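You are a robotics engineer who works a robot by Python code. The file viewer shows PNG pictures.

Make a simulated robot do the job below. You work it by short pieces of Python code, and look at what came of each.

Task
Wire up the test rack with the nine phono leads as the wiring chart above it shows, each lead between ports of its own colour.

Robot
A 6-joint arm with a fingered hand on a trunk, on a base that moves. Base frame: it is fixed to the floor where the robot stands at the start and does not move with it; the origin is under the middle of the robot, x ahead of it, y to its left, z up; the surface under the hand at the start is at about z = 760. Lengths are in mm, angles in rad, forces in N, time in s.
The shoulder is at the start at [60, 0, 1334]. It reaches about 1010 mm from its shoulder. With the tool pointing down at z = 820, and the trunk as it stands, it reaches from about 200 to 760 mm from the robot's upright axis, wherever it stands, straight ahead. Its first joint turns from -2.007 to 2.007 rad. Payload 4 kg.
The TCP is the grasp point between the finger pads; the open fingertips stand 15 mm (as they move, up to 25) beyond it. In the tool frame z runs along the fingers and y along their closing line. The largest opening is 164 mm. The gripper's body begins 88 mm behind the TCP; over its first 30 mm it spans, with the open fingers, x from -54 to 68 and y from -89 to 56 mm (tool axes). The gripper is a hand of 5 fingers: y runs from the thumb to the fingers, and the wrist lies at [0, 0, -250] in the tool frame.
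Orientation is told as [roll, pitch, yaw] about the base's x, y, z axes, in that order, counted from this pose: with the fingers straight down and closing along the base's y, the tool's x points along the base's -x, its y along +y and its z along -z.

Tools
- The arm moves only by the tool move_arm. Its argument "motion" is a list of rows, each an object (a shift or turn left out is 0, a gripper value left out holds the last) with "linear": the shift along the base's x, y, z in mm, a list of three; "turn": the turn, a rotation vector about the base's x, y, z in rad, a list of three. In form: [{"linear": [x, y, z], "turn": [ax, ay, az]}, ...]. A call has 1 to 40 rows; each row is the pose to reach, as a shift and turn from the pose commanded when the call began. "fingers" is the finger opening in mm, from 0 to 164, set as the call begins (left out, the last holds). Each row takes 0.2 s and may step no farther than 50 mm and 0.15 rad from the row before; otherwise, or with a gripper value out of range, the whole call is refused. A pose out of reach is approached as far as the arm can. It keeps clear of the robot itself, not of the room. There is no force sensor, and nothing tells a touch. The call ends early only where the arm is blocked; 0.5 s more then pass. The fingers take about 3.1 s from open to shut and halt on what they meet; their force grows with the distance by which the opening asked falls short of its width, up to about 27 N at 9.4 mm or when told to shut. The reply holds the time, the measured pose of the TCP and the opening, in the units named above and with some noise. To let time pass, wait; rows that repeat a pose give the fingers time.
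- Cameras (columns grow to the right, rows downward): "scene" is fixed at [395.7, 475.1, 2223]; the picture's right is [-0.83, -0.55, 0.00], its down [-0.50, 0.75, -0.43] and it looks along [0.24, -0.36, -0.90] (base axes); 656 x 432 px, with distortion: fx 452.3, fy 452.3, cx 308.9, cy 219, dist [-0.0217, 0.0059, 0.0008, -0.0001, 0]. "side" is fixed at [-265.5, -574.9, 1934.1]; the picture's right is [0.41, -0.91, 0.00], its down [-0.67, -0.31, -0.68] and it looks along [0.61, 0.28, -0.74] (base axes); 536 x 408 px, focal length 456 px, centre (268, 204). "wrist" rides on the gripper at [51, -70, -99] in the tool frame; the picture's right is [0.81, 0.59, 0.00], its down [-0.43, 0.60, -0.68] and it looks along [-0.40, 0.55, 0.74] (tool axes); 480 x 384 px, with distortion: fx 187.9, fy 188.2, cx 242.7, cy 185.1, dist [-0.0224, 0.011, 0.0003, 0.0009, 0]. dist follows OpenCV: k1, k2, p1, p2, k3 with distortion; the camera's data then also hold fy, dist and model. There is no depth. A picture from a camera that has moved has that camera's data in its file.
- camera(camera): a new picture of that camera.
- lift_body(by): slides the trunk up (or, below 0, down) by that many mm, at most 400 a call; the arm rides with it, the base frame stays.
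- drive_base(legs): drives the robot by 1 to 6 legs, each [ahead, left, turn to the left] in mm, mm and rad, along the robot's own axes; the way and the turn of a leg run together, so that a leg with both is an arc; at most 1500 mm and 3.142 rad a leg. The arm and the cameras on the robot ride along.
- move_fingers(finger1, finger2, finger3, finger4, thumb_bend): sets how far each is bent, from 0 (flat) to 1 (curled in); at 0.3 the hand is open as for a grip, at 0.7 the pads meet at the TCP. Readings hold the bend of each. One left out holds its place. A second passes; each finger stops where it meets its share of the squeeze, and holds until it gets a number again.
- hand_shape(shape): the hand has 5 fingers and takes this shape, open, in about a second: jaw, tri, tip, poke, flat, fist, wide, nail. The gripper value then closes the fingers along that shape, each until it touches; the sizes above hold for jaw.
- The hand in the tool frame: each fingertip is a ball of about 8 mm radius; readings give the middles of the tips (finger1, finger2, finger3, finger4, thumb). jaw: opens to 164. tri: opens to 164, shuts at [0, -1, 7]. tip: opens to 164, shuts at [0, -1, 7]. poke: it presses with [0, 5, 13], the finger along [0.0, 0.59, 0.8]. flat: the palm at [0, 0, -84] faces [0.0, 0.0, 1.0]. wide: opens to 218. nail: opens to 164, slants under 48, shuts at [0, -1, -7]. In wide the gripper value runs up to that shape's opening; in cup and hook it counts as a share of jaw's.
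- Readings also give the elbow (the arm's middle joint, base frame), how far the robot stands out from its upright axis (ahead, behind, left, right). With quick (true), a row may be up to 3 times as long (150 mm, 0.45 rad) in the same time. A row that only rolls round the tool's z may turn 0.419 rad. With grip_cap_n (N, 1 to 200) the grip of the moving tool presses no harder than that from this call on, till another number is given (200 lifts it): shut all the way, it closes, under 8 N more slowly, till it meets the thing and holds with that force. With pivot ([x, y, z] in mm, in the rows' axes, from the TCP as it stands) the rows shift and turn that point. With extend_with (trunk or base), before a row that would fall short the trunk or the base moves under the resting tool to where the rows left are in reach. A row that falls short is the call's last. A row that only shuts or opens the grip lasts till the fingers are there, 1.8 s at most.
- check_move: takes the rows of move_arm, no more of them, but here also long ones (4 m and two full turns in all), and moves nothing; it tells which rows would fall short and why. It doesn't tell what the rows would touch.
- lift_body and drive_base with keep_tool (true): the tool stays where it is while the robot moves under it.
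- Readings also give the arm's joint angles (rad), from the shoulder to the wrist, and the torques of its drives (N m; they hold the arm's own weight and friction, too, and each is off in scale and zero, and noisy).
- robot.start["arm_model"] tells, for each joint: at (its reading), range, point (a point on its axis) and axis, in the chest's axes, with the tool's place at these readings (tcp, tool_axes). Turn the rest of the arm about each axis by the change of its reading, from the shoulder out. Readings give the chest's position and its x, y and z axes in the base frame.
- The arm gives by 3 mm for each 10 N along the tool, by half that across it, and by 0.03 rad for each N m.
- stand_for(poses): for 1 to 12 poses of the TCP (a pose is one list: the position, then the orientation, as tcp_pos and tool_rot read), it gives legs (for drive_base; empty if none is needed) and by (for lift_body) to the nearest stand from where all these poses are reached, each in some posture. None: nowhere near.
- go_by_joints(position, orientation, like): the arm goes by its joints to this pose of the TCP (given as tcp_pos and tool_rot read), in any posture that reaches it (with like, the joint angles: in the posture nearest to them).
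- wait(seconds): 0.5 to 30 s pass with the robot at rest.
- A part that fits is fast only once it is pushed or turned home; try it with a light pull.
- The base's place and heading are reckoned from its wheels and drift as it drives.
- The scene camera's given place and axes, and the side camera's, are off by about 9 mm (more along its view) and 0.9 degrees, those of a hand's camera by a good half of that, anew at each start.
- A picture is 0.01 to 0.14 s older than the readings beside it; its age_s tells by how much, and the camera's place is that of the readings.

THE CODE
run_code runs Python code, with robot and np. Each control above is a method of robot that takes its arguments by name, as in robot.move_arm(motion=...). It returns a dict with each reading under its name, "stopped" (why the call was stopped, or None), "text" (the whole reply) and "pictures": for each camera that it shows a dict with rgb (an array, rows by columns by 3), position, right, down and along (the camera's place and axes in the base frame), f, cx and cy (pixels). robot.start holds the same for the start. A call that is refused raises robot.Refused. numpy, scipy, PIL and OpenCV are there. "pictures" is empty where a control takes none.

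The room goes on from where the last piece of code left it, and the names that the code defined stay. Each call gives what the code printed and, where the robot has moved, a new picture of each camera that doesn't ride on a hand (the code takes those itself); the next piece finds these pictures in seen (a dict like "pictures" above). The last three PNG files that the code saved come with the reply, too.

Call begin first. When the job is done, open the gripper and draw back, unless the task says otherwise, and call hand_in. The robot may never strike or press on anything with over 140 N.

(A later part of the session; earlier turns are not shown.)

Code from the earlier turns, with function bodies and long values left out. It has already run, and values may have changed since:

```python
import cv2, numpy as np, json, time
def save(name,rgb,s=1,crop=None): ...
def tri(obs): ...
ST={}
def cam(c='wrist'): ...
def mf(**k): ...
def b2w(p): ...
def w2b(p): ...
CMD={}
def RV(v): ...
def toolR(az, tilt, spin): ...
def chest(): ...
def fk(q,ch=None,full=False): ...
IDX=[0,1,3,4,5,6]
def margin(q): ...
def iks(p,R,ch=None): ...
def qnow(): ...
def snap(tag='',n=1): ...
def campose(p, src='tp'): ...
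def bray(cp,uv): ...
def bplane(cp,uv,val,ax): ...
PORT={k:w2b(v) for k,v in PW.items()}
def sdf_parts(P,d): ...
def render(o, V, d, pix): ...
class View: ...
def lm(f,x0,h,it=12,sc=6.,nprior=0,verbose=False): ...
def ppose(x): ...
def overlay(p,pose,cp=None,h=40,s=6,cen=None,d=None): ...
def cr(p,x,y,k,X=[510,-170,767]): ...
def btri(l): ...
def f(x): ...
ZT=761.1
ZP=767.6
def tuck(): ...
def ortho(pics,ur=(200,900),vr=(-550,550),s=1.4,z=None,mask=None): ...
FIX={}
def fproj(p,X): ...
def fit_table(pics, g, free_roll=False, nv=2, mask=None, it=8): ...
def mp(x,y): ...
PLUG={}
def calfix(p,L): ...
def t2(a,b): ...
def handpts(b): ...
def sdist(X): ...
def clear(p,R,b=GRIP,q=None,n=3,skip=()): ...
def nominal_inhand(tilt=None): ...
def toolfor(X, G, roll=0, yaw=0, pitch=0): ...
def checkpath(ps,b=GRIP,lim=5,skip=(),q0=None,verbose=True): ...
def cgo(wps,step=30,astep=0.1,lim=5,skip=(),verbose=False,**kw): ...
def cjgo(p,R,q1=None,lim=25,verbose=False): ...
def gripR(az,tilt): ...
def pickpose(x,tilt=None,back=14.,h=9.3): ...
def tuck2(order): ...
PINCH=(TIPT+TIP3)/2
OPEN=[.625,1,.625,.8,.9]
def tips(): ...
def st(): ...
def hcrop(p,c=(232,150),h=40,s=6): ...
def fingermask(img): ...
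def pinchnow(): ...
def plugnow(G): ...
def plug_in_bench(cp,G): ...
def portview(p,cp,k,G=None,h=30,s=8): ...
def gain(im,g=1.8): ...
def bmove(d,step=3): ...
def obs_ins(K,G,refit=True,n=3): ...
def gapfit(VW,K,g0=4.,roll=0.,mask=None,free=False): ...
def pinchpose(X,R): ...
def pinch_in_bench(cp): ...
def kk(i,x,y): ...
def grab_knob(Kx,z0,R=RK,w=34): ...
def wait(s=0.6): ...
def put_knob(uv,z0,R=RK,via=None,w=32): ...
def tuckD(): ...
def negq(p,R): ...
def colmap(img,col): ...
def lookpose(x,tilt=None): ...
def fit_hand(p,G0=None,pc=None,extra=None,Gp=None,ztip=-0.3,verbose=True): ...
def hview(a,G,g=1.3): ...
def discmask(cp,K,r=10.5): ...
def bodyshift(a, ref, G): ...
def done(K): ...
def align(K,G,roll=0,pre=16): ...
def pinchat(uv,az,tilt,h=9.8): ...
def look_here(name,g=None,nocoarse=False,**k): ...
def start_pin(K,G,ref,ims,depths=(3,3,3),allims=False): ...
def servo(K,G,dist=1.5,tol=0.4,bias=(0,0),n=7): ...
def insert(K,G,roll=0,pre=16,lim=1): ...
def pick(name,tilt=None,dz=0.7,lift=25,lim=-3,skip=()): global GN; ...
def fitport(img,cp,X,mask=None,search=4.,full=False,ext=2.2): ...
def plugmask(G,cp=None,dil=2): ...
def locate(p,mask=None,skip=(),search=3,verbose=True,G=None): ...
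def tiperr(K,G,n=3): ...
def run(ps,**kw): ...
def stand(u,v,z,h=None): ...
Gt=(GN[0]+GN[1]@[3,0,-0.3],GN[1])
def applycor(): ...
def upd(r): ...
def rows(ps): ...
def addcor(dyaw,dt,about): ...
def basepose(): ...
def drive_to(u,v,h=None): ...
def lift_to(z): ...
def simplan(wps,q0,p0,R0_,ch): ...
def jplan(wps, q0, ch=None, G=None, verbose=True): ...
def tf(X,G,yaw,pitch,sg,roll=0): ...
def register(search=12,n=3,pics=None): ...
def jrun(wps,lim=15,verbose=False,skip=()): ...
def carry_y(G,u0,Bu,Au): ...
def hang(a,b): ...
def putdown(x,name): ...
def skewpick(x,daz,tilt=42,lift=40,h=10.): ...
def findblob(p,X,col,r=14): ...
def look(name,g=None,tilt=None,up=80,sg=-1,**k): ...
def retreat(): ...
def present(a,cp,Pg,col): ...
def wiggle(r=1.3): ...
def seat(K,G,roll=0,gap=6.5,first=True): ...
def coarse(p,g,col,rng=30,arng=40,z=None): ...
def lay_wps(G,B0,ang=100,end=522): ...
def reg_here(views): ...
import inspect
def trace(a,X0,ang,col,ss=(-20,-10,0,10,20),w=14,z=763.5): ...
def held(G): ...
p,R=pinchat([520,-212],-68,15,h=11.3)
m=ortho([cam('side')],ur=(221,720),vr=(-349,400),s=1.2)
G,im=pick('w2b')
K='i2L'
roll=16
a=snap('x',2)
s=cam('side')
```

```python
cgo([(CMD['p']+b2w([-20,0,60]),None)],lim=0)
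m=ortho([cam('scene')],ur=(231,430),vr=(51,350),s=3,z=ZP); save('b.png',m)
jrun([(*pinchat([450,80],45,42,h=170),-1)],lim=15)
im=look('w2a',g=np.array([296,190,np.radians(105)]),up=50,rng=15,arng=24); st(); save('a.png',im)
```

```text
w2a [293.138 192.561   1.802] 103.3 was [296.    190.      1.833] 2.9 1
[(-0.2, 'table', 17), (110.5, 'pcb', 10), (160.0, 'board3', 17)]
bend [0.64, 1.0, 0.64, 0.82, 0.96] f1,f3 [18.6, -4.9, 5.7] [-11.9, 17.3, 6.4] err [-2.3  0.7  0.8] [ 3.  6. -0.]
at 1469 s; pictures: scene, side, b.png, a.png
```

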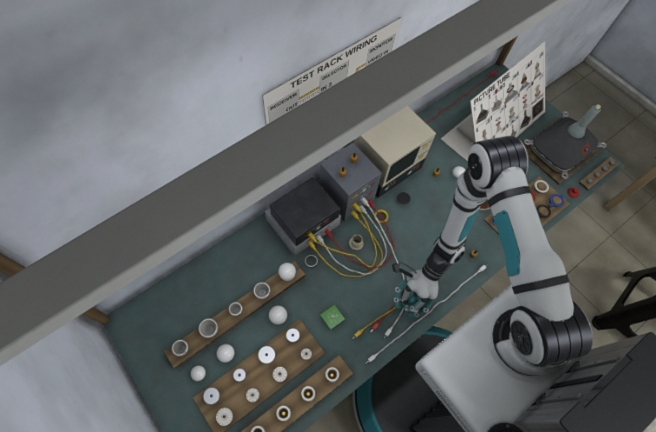

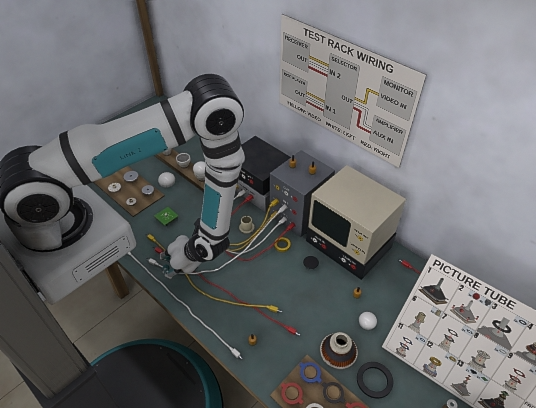

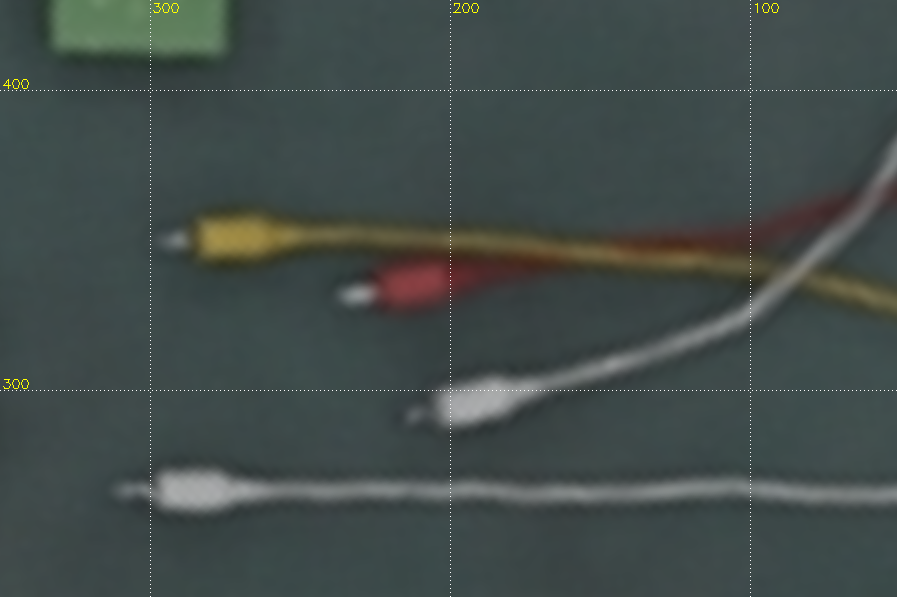

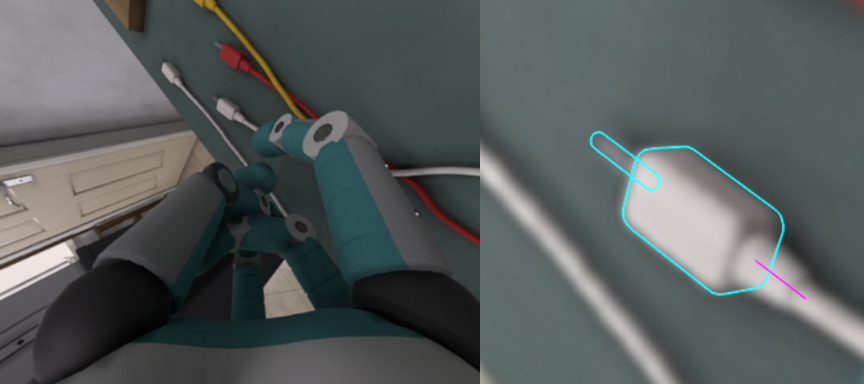

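```python
G,im=pick('w2a')
K='rL'; roll=16
print([clear(*toolfor(PORT[K]+[-d,0,0],G,roll),ST['bend'],n=2) for d in (30,6)])
cgo([(CMD['p']+b2w([20,0,50]),None)],step=15)
jrun([tf([420,200,880],G,65,0,-1),tf([530,190,915],G,20,0,-1,roll/2),tf(PORT[K]+[-55,0,35],G,0,0,-1,roll)],lim=8); wait(); held(G)
a=snap('x',2); save('b.png',a['rgb'],1.5); s=cam('side'); save('a.png',s['rgb'],4,(130,160,330,330))
```

```text
path 4 clear (22.0, 'table', 17, 3) margin 0.01 step 0.11 err 0.0000 [ 0.21  1.33  2.13 -1.64 -0.65 -3.  ]
Traceback (most recent call last):
  File "code130", line 1, in <module>
    G,im=pick('w2a')
         ~~~~^^^^^^^
  File "code62", line 7, in pick
    cgo([(p+[0,0,22],R)],step=20,lim=4,skip=skip); cgo([(p+[0,0,dz],R)],step=7,lim=lim,skip=skip); wait(); print('tips down',tips().round(1).tolist())
    ~~~^^^^^^^^^^^^^^^^^^^^^^^^^^^^^^^^^^^^^^^^^^
  File "code24", line 11, in cgo
    if not checkpath(ps,ST['bend'],lim,skip,verbose=verbose): raise RuntimeError('path not ok')
                                                              ^^^^^^^^^^^^^^^^^^^^^^^^^^^^^^^^^
RuntimeError: path not ok
at 1470 s; pictures: scene, side
```

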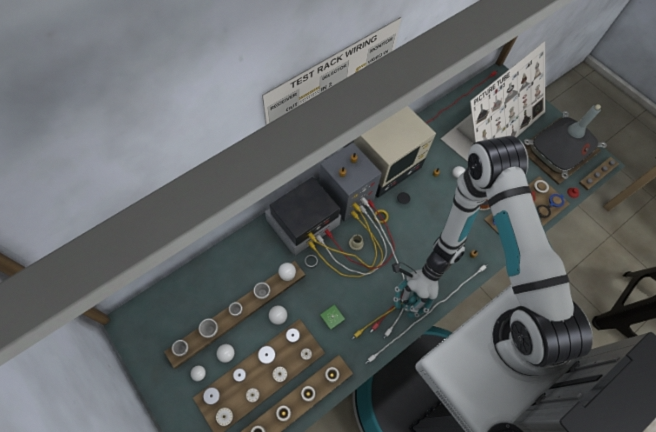

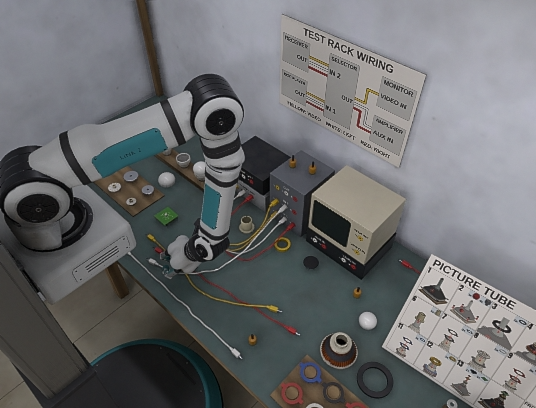

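```python
PLUG['w2a'][2]-=np.radians(4)
print([(q[IDX].round(2).tolist(),round(float(margin(q)),2)) for q in iks(*pickpose(PLUG['w2a']))])
G,im=pick('w2a')
K='rL'; roll=16
print([clear(*toolfor(PORT[K]+[-d,0,0],G,roll),ST['bend'],n=2) for d in (30,6)])
cgo([(CMD['p']+b2w([20,0,50]),None)],step=15)
jrun([tf([420,200,880],G,65,0,-1),tf([530,190,915],G,20,0,-1,roll/2),tf(PORT[K]+[-55,0,35],G,0,0,-1,roll)],lim=8); wait(); held(G)
a=snap('x',2); save('b.png',a['rgb'],1.5); s=cam('side'); save('a.png',s['rgb'],4,(130,160,330,330))
```

```text
[([0.23, 1.4, 2.09, -1.55, -0.66, -3.05], -0.05), ([0.23, 1.4, 2.09, 1.59, 0.66, 0.09], 0.47)]
path 4 clear (22.0, 'table', 17, 3) margin -0.04 step 0.13 err 0.0000 [ 0.23  1.34  2.15 -1.56 -0.66 -3.04]
Traceback (most recent call last):
  File "code131", line 3, in <module>
    G,im=pick('w2a')
         ~~~~^^^^^^^
  File "code62", line 7, in pick
    cgo([(p+[0,0,22],R)],step=20,lim=4,skip=skip); cgo([(p+[0,0,dz],R)],step=7,lim=lim,skip=skip); wait(); print('tips down',tips().round(1).tolist())
    ~~~^^^^^^^^^^^^^^^^^^^^^^^^^^^^^^^^^^^^^^^^^^
  File "code24", line 11, in cgo
    if not checkpath(ps,ST['bend'],lim,skip,verbose=verbose): raise RuntimeError('path not ok')
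                                                              ^^^^^^^^^^^^^^^^^^^^^^^^^^^^^^^^^
RuntimeError: path not ok
at 1470 s; pictures: none, as the robot has not moved
```

```python
PLUG['w2a'][2]+=np.radians(8)
p,R=pickpose(PLUG['w2a'])
for pp,RR in [(p,R),(p+[0,0,25],R),(p+b2w([20,0,75]),R),tf([420,200,880],Gt,65,0,-1)[:2],tf([420,170,880],Gt,80,0,-1)[:2],tf([530,190,915],Gt,20,0,-1,8)[:2]]:
    print([(q[IDX].round(2).tolist(),round(float(margin(q)),2)) for q in iks(pp,RR)])
```

```text
[([0.19, 1.39, 2.05, 1.42, 0.64, 0.18], 0.51), ([0.19, 1.39, 2.05, -1.72, -0.64, -2.96], 0.04)]
[([0.19, 1.31, 2.12, 1.41, 0.64, 0.19], 0.45), ([0.19, 1.31, 2.12, -1.73, -0.64, -2.95], 0.05)]
[([0.18, 1.15, 2.2, 1.32, 0.66, 0.32], 0.37), ([0.18, 1.15, 2.2, -1.82, -0.66, -2.82], 0.18)]
[([0.19, 1.04, 2.33, -1.11, -0.81, -2.82], 0.18), ([0.19, 1.04, 2.33, 2.03, 0.81, 0.32], 0.24)]
[([0.29, 1.03, 2.2, 1.54, 0.73, 0.5], 0.37), ([0.29, 1.03, 2.2, -1.6, -0.73, -2.64], 0.36)]
[([-0.06, 0.93, 2.35, -0.39, -0.87, -2.38], 0.22), ([-0.06, 0.93, 2.35, 2.75, 0.87, 0.76], 0.11)]
at 1470 s; pictures: none, as the robot has not moved
```

```python
G,im=pick('w2a')
K='rL'; roll=16
print([clear(*toolfor(PORT[K]+[-d,0,0],G,roll),ST['bend'],n=2) for d in (30,6)])
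cgo([(CMD['p']+b2w([20,0,50]),None)],step=15)
jrun([tf([430,185,880],G,72,0,-1),tf([530,190,915],G,20,0,-1,roll/2),tf(PORT[K]+[-55,0,35],G,0,0,-1,roll)],lim=8); wait(); held(G)
a=snap('x',2); save('b.png',a['rgb'],1.5); s=cam('side'); save('a.png',s['rgb'],4,(130,160,330,330))
```

```text
tips down [[315.3, 194.9, 770.4], [274.8, 182.9, 770.2]]
bend [0.69, 1.0, 0.67, 0.82, 0.97] f1,f3 [8.5, -4.8, 6.9] [-9.1, 9.2, 8.6] err [0.1 0.3 0. ] [-2. -1.  1.]
inhand: pinch at [-12.77   0.63   5.16] rpy [-6.6 -1.  -0.4] tip [15.85  0.14 -0.25] px [226.14 141.83] rms 7.5
[[(12.7, 'crV', 50), (21.3, 'prV', 53)], [(9.2, 'prV', 51), (12.7, 'crV', 50)]]
at 1486 s; pictures: scene, side, c.png, b.png, a.png
```

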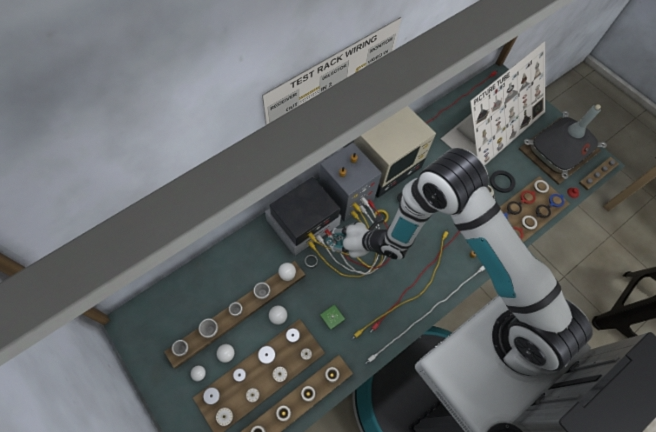

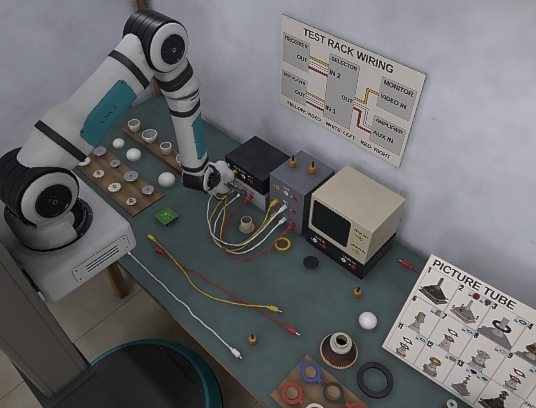

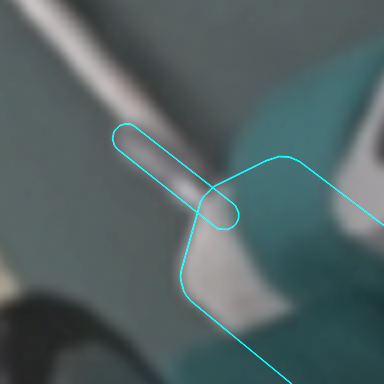

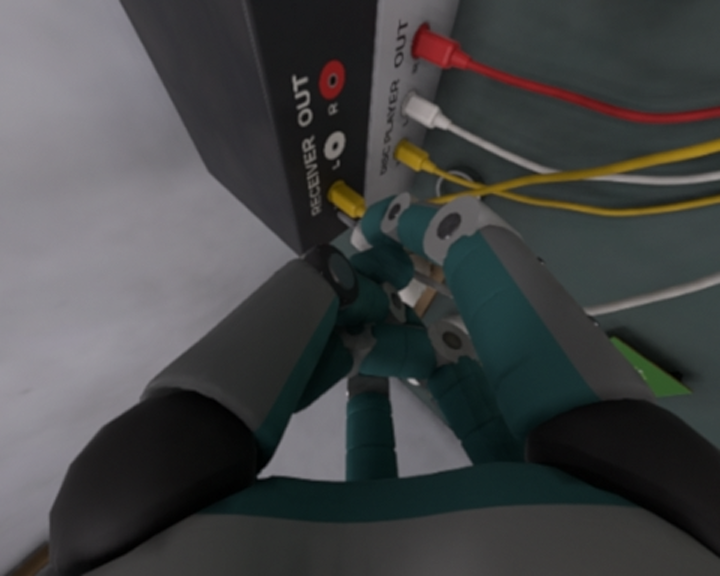

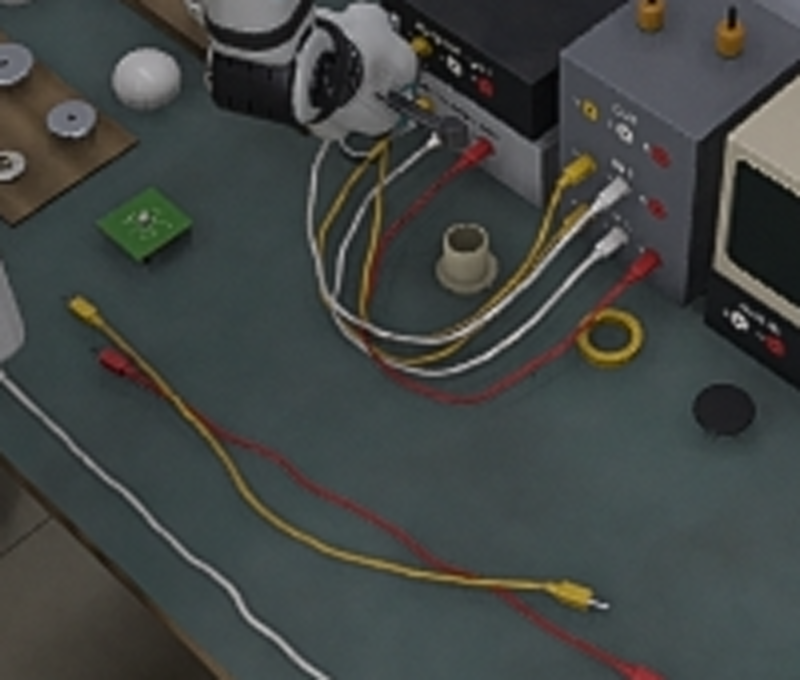

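```python
insert(K,G,roll); save('b.png',cam()['rgb'],1.5)
```

```text
inhand: pinch at [-13.41   0.76   5.85] rpy [-5.3 -2.2  0.2] tip [16.52  0.78  0.01] px [225.09 142.12] rms 6.5
servo 1 [-0.29 -0.17 -0.06]
tip [ 0.5 -0.5  0.2] sh [0.   0.25] dep 0.3 dT 0.1 | tip [3.2 0.2 0.6] sh [1.25 0.5 ] dep 1.8 dT -0.9 | tip [ 6.2  0.1 -0.6] sh [1.5 1.5] dep 4.1 dT -1.4
tip [ 7.5 -0.4  0.2] sh [2.5  1.75] dep 4.5 dT -0.8 | tip [10.  -0.5  0.5] sh [2.75 2.  ] dep 6.6 dT -1.1
behind [-38.9  -0.5   0.6] | [-38.4  -0.5  -0.6] F3 s16 | [-33.2  -2.1   2.9] F6 s16 | [-33.2  -0.7   1. ] F1 s16 | wig | [-29.5  -2.2   3.4] F6 s16 | [-28.8  -2.3   3.3] F8 s16
gap -0.29 roll 21.7 pitch -3.4 yaw -0.7 rms 8.2
at 1519 s; pictures: scene, side, a.png, b.png
```

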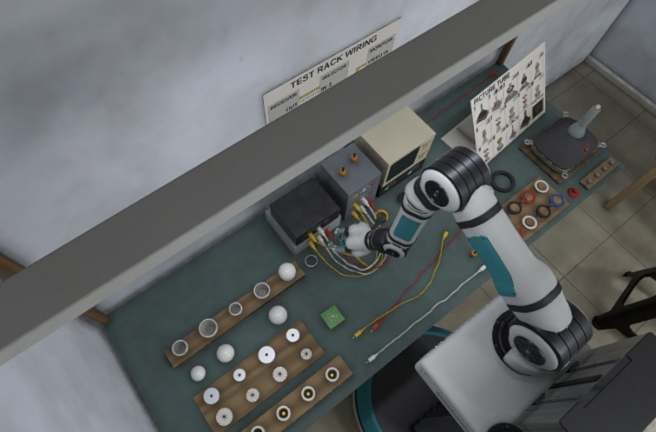

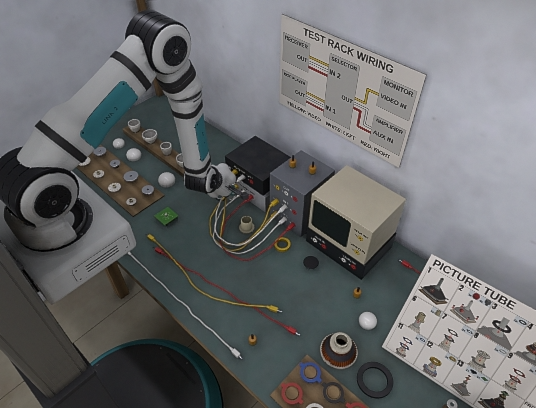

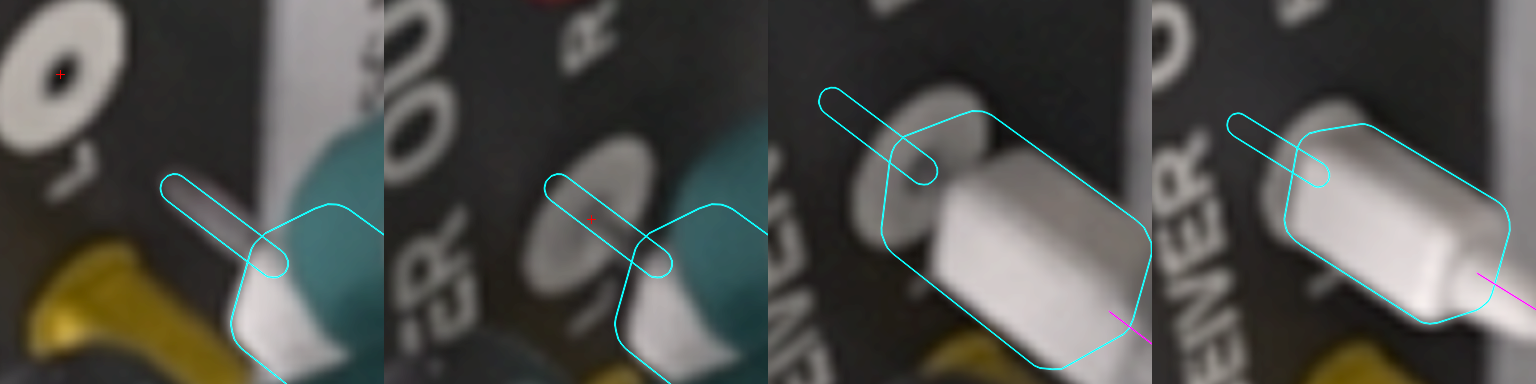

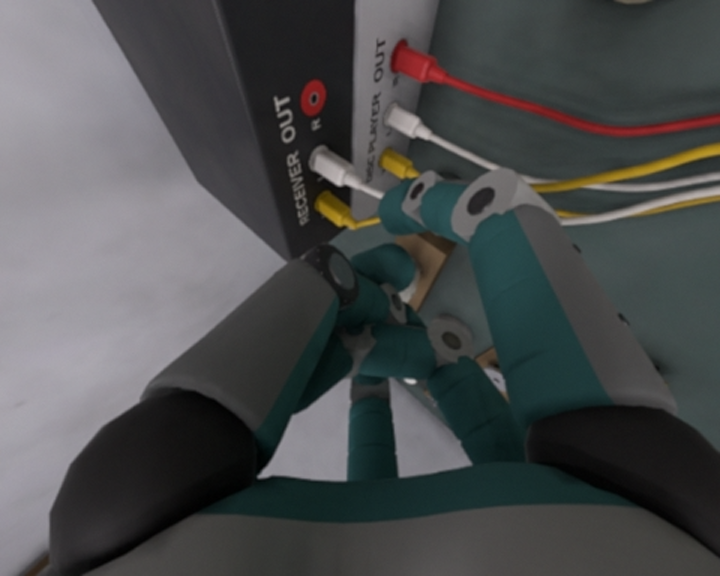

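```python
cgo([(CMD['p']+b2w([-20,0,60]),None)],lim=0)
jrun([(b2w([560,60,1090]),gripR(0,42),-1)],lim=15)
s=cam('scene'); d=cam('side')
def omap(p,z,ur,vr,s=0.6): return ortho([p],ur=ur,vr=vr,s=s,z=z)
save('a.png',np.hstack([omap(s,1,(-499,900),(-1399,400),.45),omap(d,1,(-499,900),(-1399,400),.45)]))
save('b.png',s['rgb'],3,(400,20,656,400)); print(w2b(basepose()[0]),ST['stands out'])
```

```text
[17.24  85.162  0.25 ] [557.0, 344.0, 308.0, 316.0]
at 1522 s; pictures: scene, side, a.png, b.png
```

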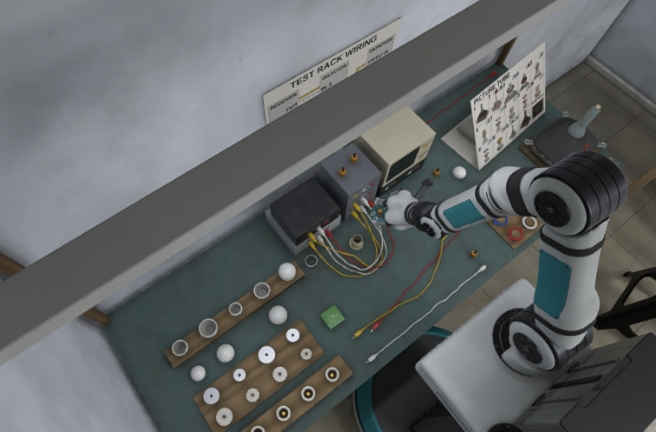

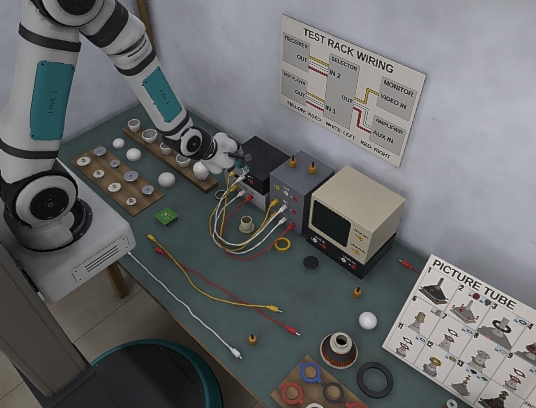

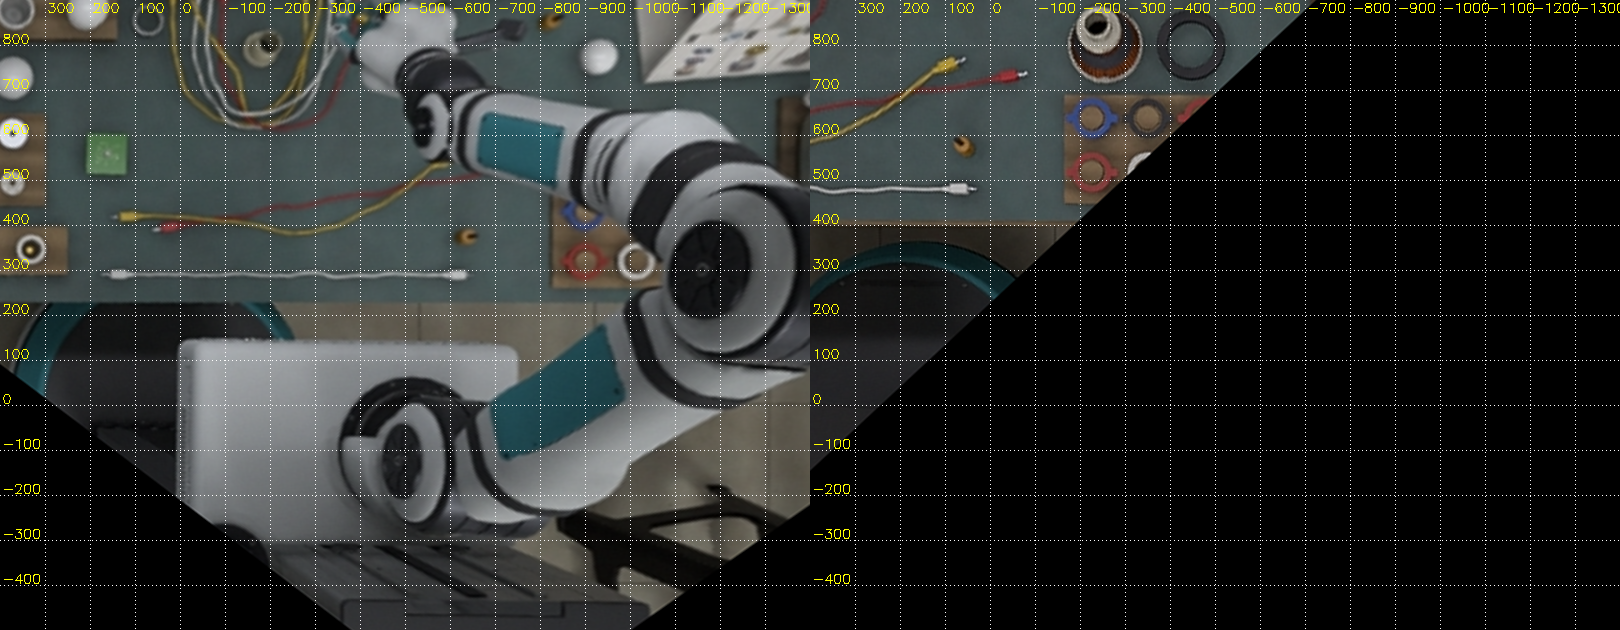

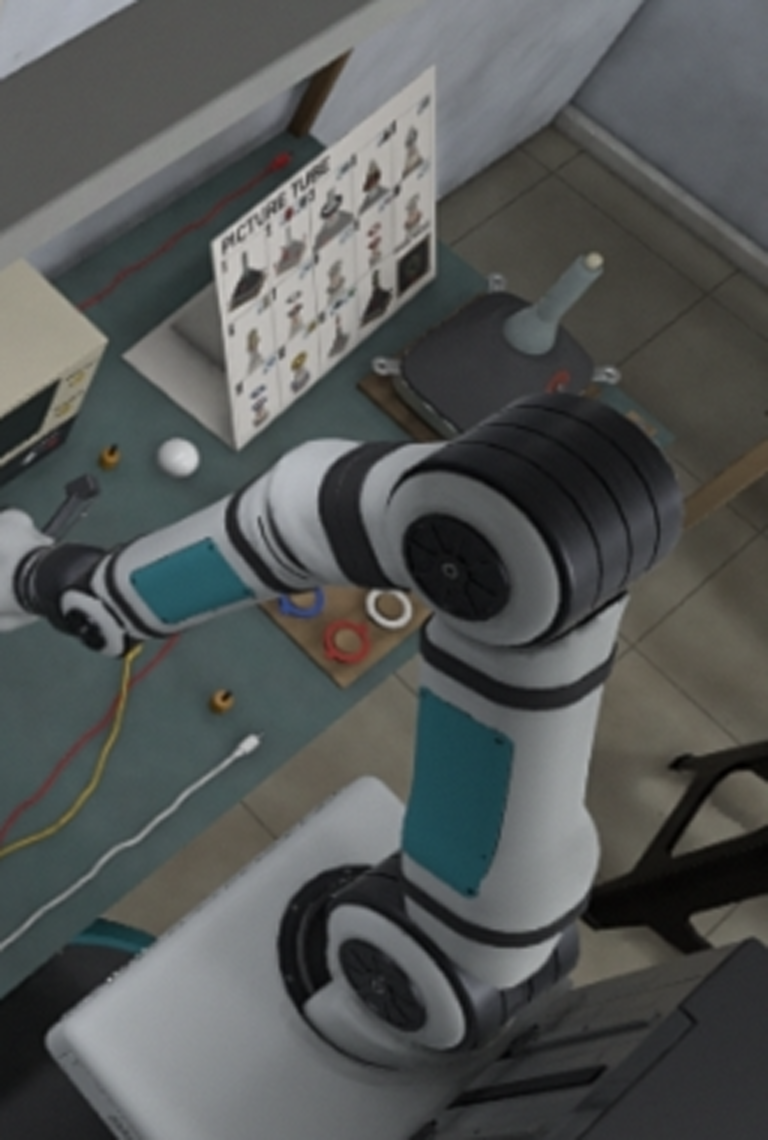

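```python
q=qnow(); print(q.round(2),w2b(fk(q,None,True)[2][3]), ST['chest position'], w2b(ST['chest position']))
def clear_at(p,R,q,ch,b=OPEN,n=2,skip=()):
    H=handpts(b);X=w2b(p+H[:,:3]@R.T);rad=H[:,3]
    _,_,pts,_=fk(q,ch,True); A=np.array([pts[5]+(pts[4]-pts[5])*t for t in np.linspace(0,1,6)]+[pts[3]]); X=np.vstack([X,w2b(A)]);rad=np.r_[rad,[55]*6,85]
    D=sdist(X); return sorted([(round(float((d-rad).min()),1),k,int((d-rad).argmin())) for k,d in D.items() if k not in skip])[:n]
for t in (0,.33,.66,1):
    d=b2w([73*t,-415*t,0]); ch=(chest()[0]+d,chest()[1]); print(clear_at(CMD['p']+d,CMD['R'],q,ch))
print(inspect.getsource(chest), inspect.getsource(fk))
ch=stand(90,-330,1333)
for uv,h in [((822,-381),90),((830,-395),30),((830,-395),0),((780,-400),0),((740,-390),0)]:
    res=[]
    for daz in (-30,-15,0,15,30):
        for t in (-15,0,15,30,42):
            for rev in (0,180):
                p,R=pinchat(uv,h+daz+rev,t,h=9.8)
                c=clear(p,R,OPEN,n=1,skip=('table',))[0]
                if c[0]>0:
                    s=[q for q in iks(p,R,ch) if margin(q)>0.05]
                    if s: res.append((clear_at(p,R,s[0],ch,n=1,skip=('table',))[0],daz,rev,t))
    print(uv,h,sorted(res,reverse=True)[:6])
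```

```text
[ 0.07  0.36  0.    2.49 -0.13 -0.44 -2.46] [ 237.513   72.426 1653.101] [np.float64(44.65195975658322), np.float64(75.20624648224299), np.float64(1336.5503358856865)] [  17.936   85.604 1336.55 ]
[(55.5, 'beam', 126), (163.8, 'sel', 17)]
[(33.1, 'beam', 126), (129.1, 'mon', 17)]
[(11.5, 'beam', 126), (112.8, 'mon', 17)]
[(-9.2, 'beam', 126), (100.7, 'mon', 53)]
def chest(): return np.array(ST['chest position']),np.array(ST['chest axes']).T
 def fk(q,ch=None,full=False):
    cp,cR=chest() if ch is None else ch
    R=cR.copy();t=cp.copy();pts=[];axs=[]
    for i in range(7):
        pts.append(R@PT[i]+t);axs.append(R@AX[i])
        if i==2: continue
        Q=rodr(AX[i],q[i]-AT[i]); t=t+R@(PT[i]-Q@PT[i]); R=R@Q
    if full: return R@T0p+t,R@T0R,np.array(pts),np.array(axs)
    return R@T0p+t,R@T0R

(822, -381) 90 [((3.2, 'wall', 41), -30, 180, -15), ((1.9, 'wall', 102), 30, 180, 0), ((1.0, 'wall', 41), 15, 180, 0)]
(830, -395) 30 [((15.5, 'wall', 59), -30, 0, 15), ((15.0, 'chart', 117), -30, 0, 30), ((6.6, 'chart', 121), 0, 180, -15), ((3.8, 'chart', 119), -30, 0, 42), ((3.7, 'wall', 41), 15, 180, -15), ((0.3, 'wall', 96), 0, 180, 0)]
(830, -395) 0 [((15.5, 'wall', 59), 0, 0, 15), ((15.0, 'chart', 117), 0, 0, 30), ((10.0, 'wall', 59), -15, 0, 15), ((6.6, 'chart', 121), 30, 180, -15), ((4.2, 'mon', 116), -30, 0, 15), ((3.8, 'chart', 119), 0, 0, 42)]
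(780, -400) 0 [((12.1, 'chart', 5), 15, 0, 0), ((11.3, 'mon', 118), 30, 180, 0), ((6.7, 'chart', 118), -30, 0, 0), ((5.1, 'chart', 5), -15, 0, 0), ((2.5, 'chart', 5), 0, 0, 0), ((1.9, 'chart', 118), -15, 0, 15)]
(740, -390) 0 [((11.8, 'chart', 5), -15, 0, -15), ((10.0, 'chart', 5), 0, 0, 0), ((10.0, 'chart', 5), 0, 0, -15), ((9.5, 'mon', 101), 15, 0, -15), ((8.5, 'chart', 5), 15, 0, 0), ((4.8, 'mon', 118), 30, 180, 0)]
at 1522 s; pictures: none, as the robot has not moved
```

```python
drive_to(30,-330); print(clear(CMD['p'],CMD['R'],ST['bend'],qnow()))
for v in [([590,-230,980],0,25,150),([590,-120,980],0,25,150),([590,-330,980],20,25,150)]:
    p,R=b2w(v[0]),toolR(*v[1:]); print([(q[IDX].round(2).tolist(),round(float(margin(q)),2),clear(p,R,ST['bend'],q,1)) for q in iks(p,R)])
```

```text
base [  28.507 -325.026    0.25 ] -0.33433294950919556 None
[(45.1, 'beam', 126), (140.1, 'mon', 53), (149.5, 'chart', 17)]
[([-0.26, 0.69, 2.16, 0.68, -0.17, -1.49], 0.41, [(37.7, 'beam', 126)]), ([-0.26, 0.69, 2.16, -2.46, 0.17, 1.65], 0.4, [(37.7, 'beam', 126)])]
[([-0.5, 0.74, 2.03, 1.47, -0.2, -2.06], 0.53, [(53.5, 'beam', 126)]), ([-0.5, 0.74, 2.03, -1.67, 0.2, 1.08], 0.53, [(53.6, 'beam', 126)])]
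[([0.08, 0.68, 2.17, -1.0, -0.21, -0.46], 0.39, [(34.7, 'beam', 126)]), ([0.08, 0.68, 2.17, 2.14, 0.21, 2.68], 0.32, [(34.7, 'beam', 126)])]
at 1526 s; pictures: scene, side
```

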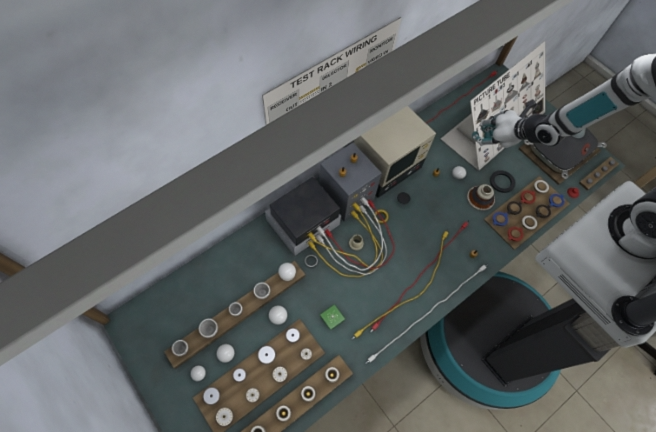

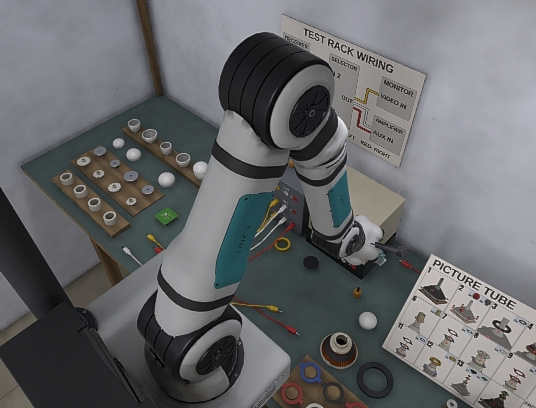

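```python
lift_to(1285)
RP=reg_here([([590,-280,950],0,25,150),([590,-200,950],0,25,150),([590,-120,950],0,25,150)])
register(search=4,pics=RP) if False else None
save('a.png',np.hstack([p['rgb'] for p in RP]))
```

```text
reg [ 0.054 -3.003  0.348  0.   ] sd [0.276 0.153 0.266 0.002] 15 med res 0.27 max 0.96
at 1541 s; pictures: scene, side, a.png
```

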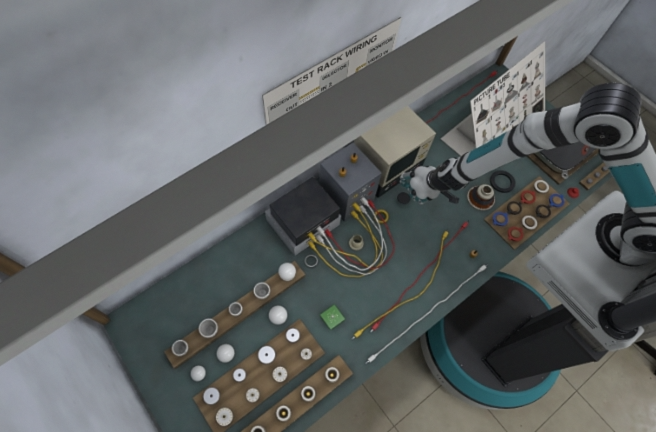

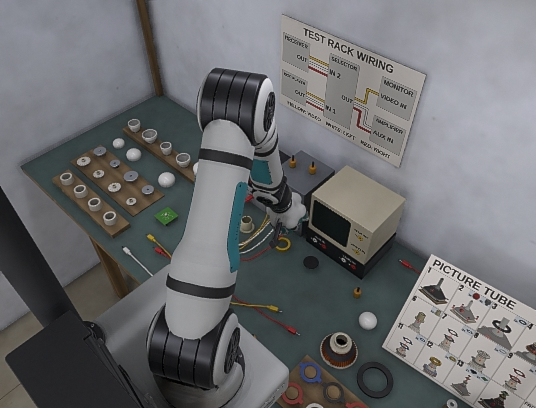

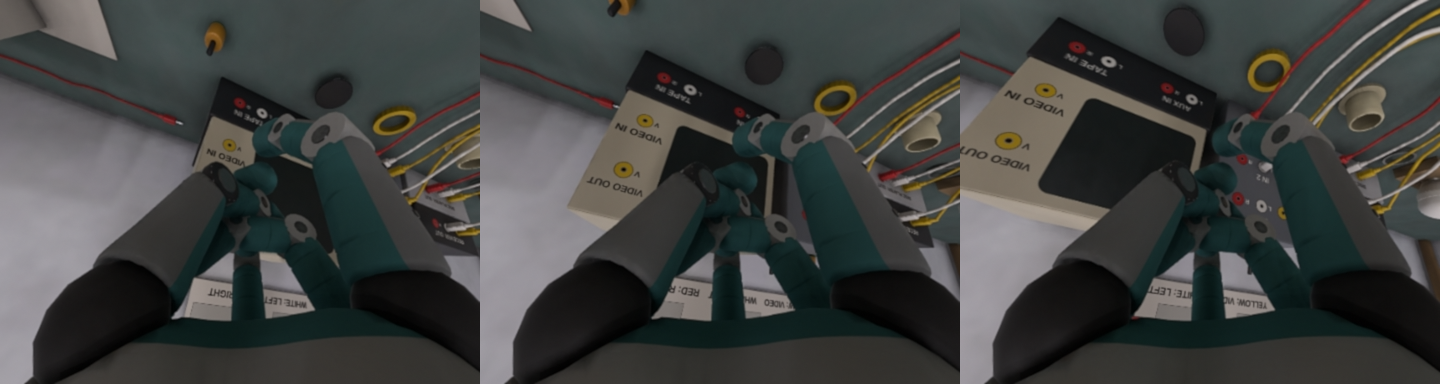

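```python
cgo([(CMD['p']+b2w([-10,0,80]),None)],lim=15)
V=[]
jrun([(b2w([640,-330,1050]),toolR(0,25,150),-1)],lim=15); wait(); V.append(snap('gap',3))
jrun([(b2w([760,-385,1050]),toolR(0,30,150),-1)],lim=15); wait(); V.append(snap('gap',3))
jrun([(b2w([790,-385,970]),gripR(0,25),-1)],lim=10); wait(); V.append(snap('gap',3))
save('a.png',np.hstack([p['rgb'] for p in V]),1.2)
save('b.png',np.hstack([ortho([p],ur=(641,920),vr=(-579,-270),s=2,z=ZT) for p in V]))
```

```text
Traceback (most recent call last):
  File "code139", line 3, in <module>
    jrun([(b2w([640,-330,1050]),toolR(0,25,150),-1)],lim=15); wait(); V.append(snap('gap',3))
    ~~~~^^^^^^^^^^^^^^^^^^^^^^^^^^^^^^^^^^^^^^^^^^^^^^^^^^^^
  File "code70", line 4, in jrun
    if w[0]<lim or m<0.04: raise RuntimeError('jrun %s %s'%(w,m))
                           ^^^^^^^^^^^^^^^^^^^^^^^^^^^^^^^^^^^^^^
RuntimeError: jrun (59.8, 'mon', 17) -0.2698531808314484
at 1542 s; pictures: scene, side
```

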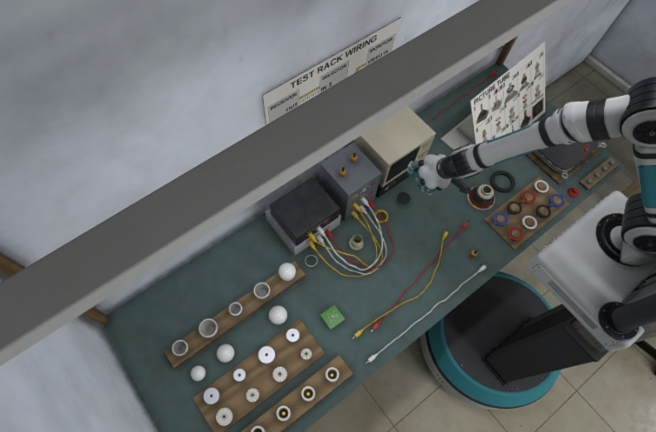

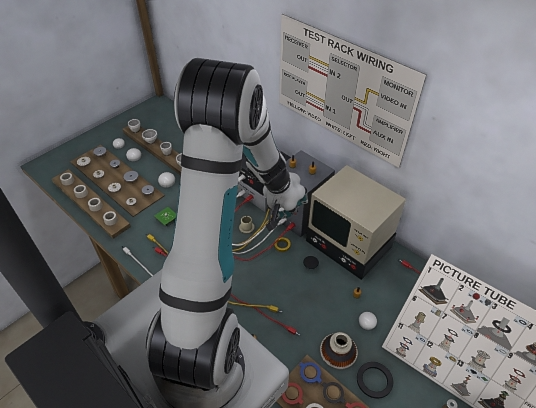

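```python
def autosg(p,R,q0=None,ch=None,mmin=0.12):
    q0=qnow() if q0 is None else q0
    s=iks(p,R,ch)
    if not s: raise RuntimeError('no ik %s'%w2b(p))
    s=sorted(s,key=lambda q:(margin(q)<mmin,np.abs(q-q0).sum())); return s[0]
def ja(wps,lim=15,**k):
    q=qnow(); W=[]
    for w in wps:
        q=autosg(w[0],w[1],q); W.append((w[0],w[1],np.sign(q[5])))
    jrun(W,lim=lim,**k)
V=[]
ja([(b2w([640,-330,1050]),toolR(0,25,150))],verbose=True); wait(); V.append(snap('gap',3))
ja([(b2w([760,-385,1050]),toolR(0,30,150))],verbose=True); wait(); V.append(snap('gap',3))
ja([(b2w([790,-385,1000]),gripR(0,25))],lim=10,verbose=True); wait(); V.append(snap('gap',3))
save('a.png',np.hstack([p['rgb'] for p in V]),1.2)
save('b.png',np.hstack([ortho([p],ur=(641,920),vr=(-579,-270),s=2,z=ZT) for p in V]))
```

```text
[ 640. -330. 1050.] [-0.01  0.44  2.1  -0.01  0.16 -1.03] m 0.46 elbow [ 274. -331. 1588.]
   [ 760. -385. 1050.] [ 0.08  0.66  1.74  0.22  0.22 -1.34] m 0.82 elbow [ 336. -357. 1540.]
   [ 790. -385. 1000.] [ 0.08  0.84  1.53  0.11  0.33 -2.69] m 0.31 elbow [ 377. -359. 1491.]
at 1552 s; pictures: scene, side, a.png, b.png
```

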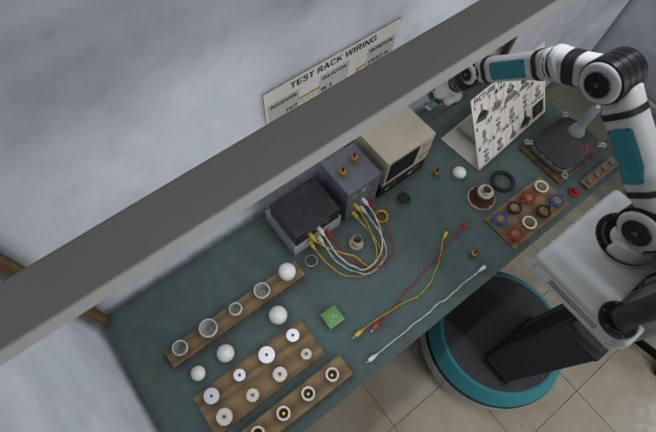

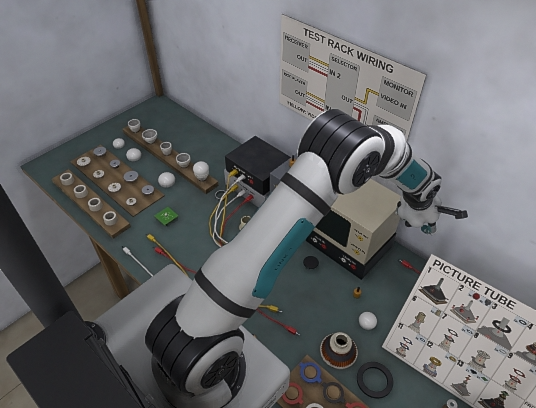

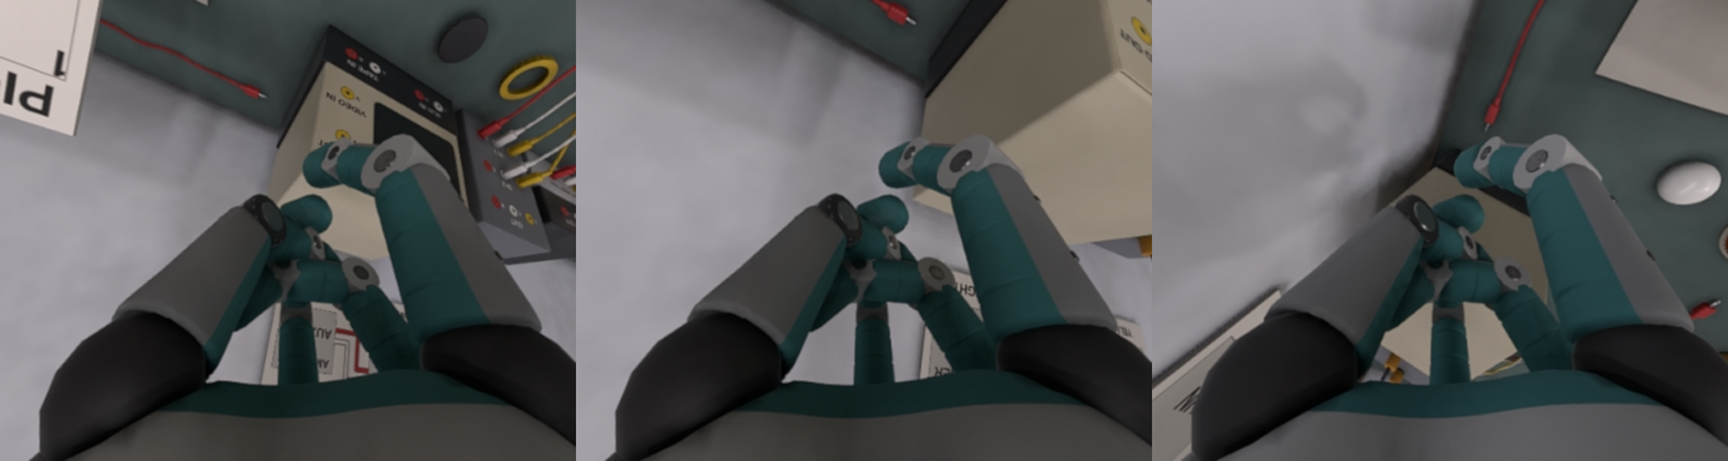

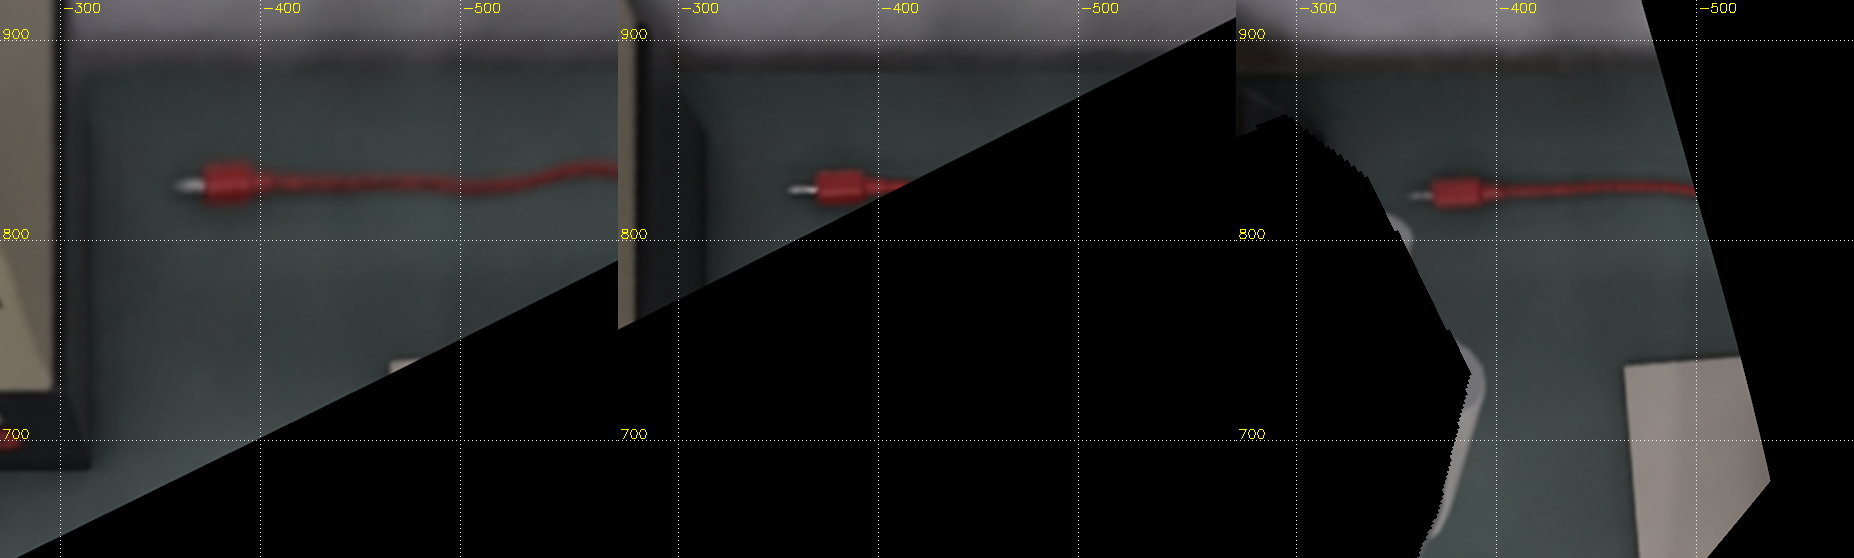

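```python
src=inspect.getsource(sdist).replace('775-695.','744-695.'); exec(src)
X,e=tri([(FIX['scene'],(471.5,101)),(FIX['side'],(431,254.5))]); print('top corner',w2b(X),e)
print(btri if False else '')
cpv=[campose(p) for p in V]
print('corner from wrist at z1031', bplane(cpv[0],np.array([62.5,111.7]),1031,2))
x,rms,im=fit_table([V[2]],np.array([822,-380,np.radians(92)])); print(x,np.degrees(x[2]),rms); PLUG['r3a']=x
ch=chest()
def search(uv,h,dazs=(-30,-15,0,15,30),ts=(-15,-7,0,7,15,22,30,42),rolls=(0,),n=6):
    res=[]
    for daz in dazs:
        for t in ts:
            for rev in (0,180):
              for ro in rolls:
                p,R=pinchat(uv,h+daz+rev,t,h=9.8)
                if ro:
                    c=p+R@PINCH; a=np.radians(h+daz+rev); R=RV(b2w([np.cos(a),np.sin(a),0])*np.radians(ro))@R; p=c-R@PINCH+[0,0,16*abs(np.sin(np.radians(ro)))]
                c=clear(p,R,[.64,1,.64,.82,.96],n=1,skip=('table',))[0]
                if c[0]>0:
                    s=[q for q in iks(p,R,ch) if margin(q)>0.05]
                    if s: res.append((clear_at(p,R,s[0],ch,[.64,1,.64,.82,.96],n=1,skip=('table',))[0],daz,rev,t,ro))
    print(uv,h,sorted(res,reverse=True)[:n])
search(x[:2],np.degrees(x[2]),dazs=(-30,-15,0,15,30),rolls=(-6,0,6))
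search((795,-390),90); search((780,-390),90); search((825,-395),10); search((805,-395),170)
```

```text
top corner [ 689.495 -467.377 1028.104] [array([0. , 0.1]), array([ 0.1, -0.1])]

corner from wrist at z1031 [ 683.454 -459.261 1031.   ]
[ 822.291 -382.892    1.616] 92.58269828042127 1.8830541070309665
[ 822.291 -382.892] 92.58269828042127 [((10.9, 'wall', 102), 30, 180, 0, 6), ((9.8, 'mon', 97), 30, 180, 7, 6), ((8.0, 'chart', 118), 15, 180, 0, 6), ((5.2, 'mon', 116), 15, 180, 7, 6), ((5.1, 'wall', 41), -30, 180, -7, 6), ((3.2, 'wall', 41), 0, 180, 0, 6)]
(795, -390) 90 [((23.4, 'wall', 41), -15, 180, 0, 0), ((23.3, 'mon', 92), -30, 180, 0, 0), ((18.5, 'chart', 118), 0, 180, 0, 0), ((12.7, 'chart', 121), -15, 180, -7, 0), ((10.6, 'chart', 121), -30, 180, -7, 0), ((5.0, 'chart', 118), 0, 180, -7, 0)]
(780, -390) 90 [((24.0, 'mon', 92), -15, 180, 0, 0), ((23.3, 'mon', 92), -30, 180, 0, 0), ((18.5, 'chart', 118), 0, 180, 0, 0), ((8.3, 'wall', 118), 15, 0, 7, 0), ((7.1, 'mon', 116), -30, 180, 7, 0), ((5.0, 'chart', 118), 0, 180, -7, 0)]
(825, -395) 10 [((16.3, 'chart', 121), 0, 0, 15, 0), ((15.8, 'mon', 41), -15, 0, 15, 0), ((15.4, 'mon', 41), -15, 0, 22, 0), ((14.9, 'mon', 41), -15, 0, 30, 0), ((13.2, 'chart', 119), -15, 0, 42, 0), ((12.7, 'mon', 41), -30, 0, 15, 0)]
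(805, -395) 170 [((19.4, 'mon', 41), 15, 180, 7, 0), ((18.1, 'chart', 121), 15, 180, 15, 0), ((17.1, 'mon', 116), -30, 180, 7, 0), ((15.4, 'mon', 41), 0, 180, 7, 0), ((15.1, 'mon', 41), -15, 180, 7, 0), ((14.4, 'mon', 41), 0, 180, 15, 0)]
at 1552 s; pictures: none, as the robot has not moved
```

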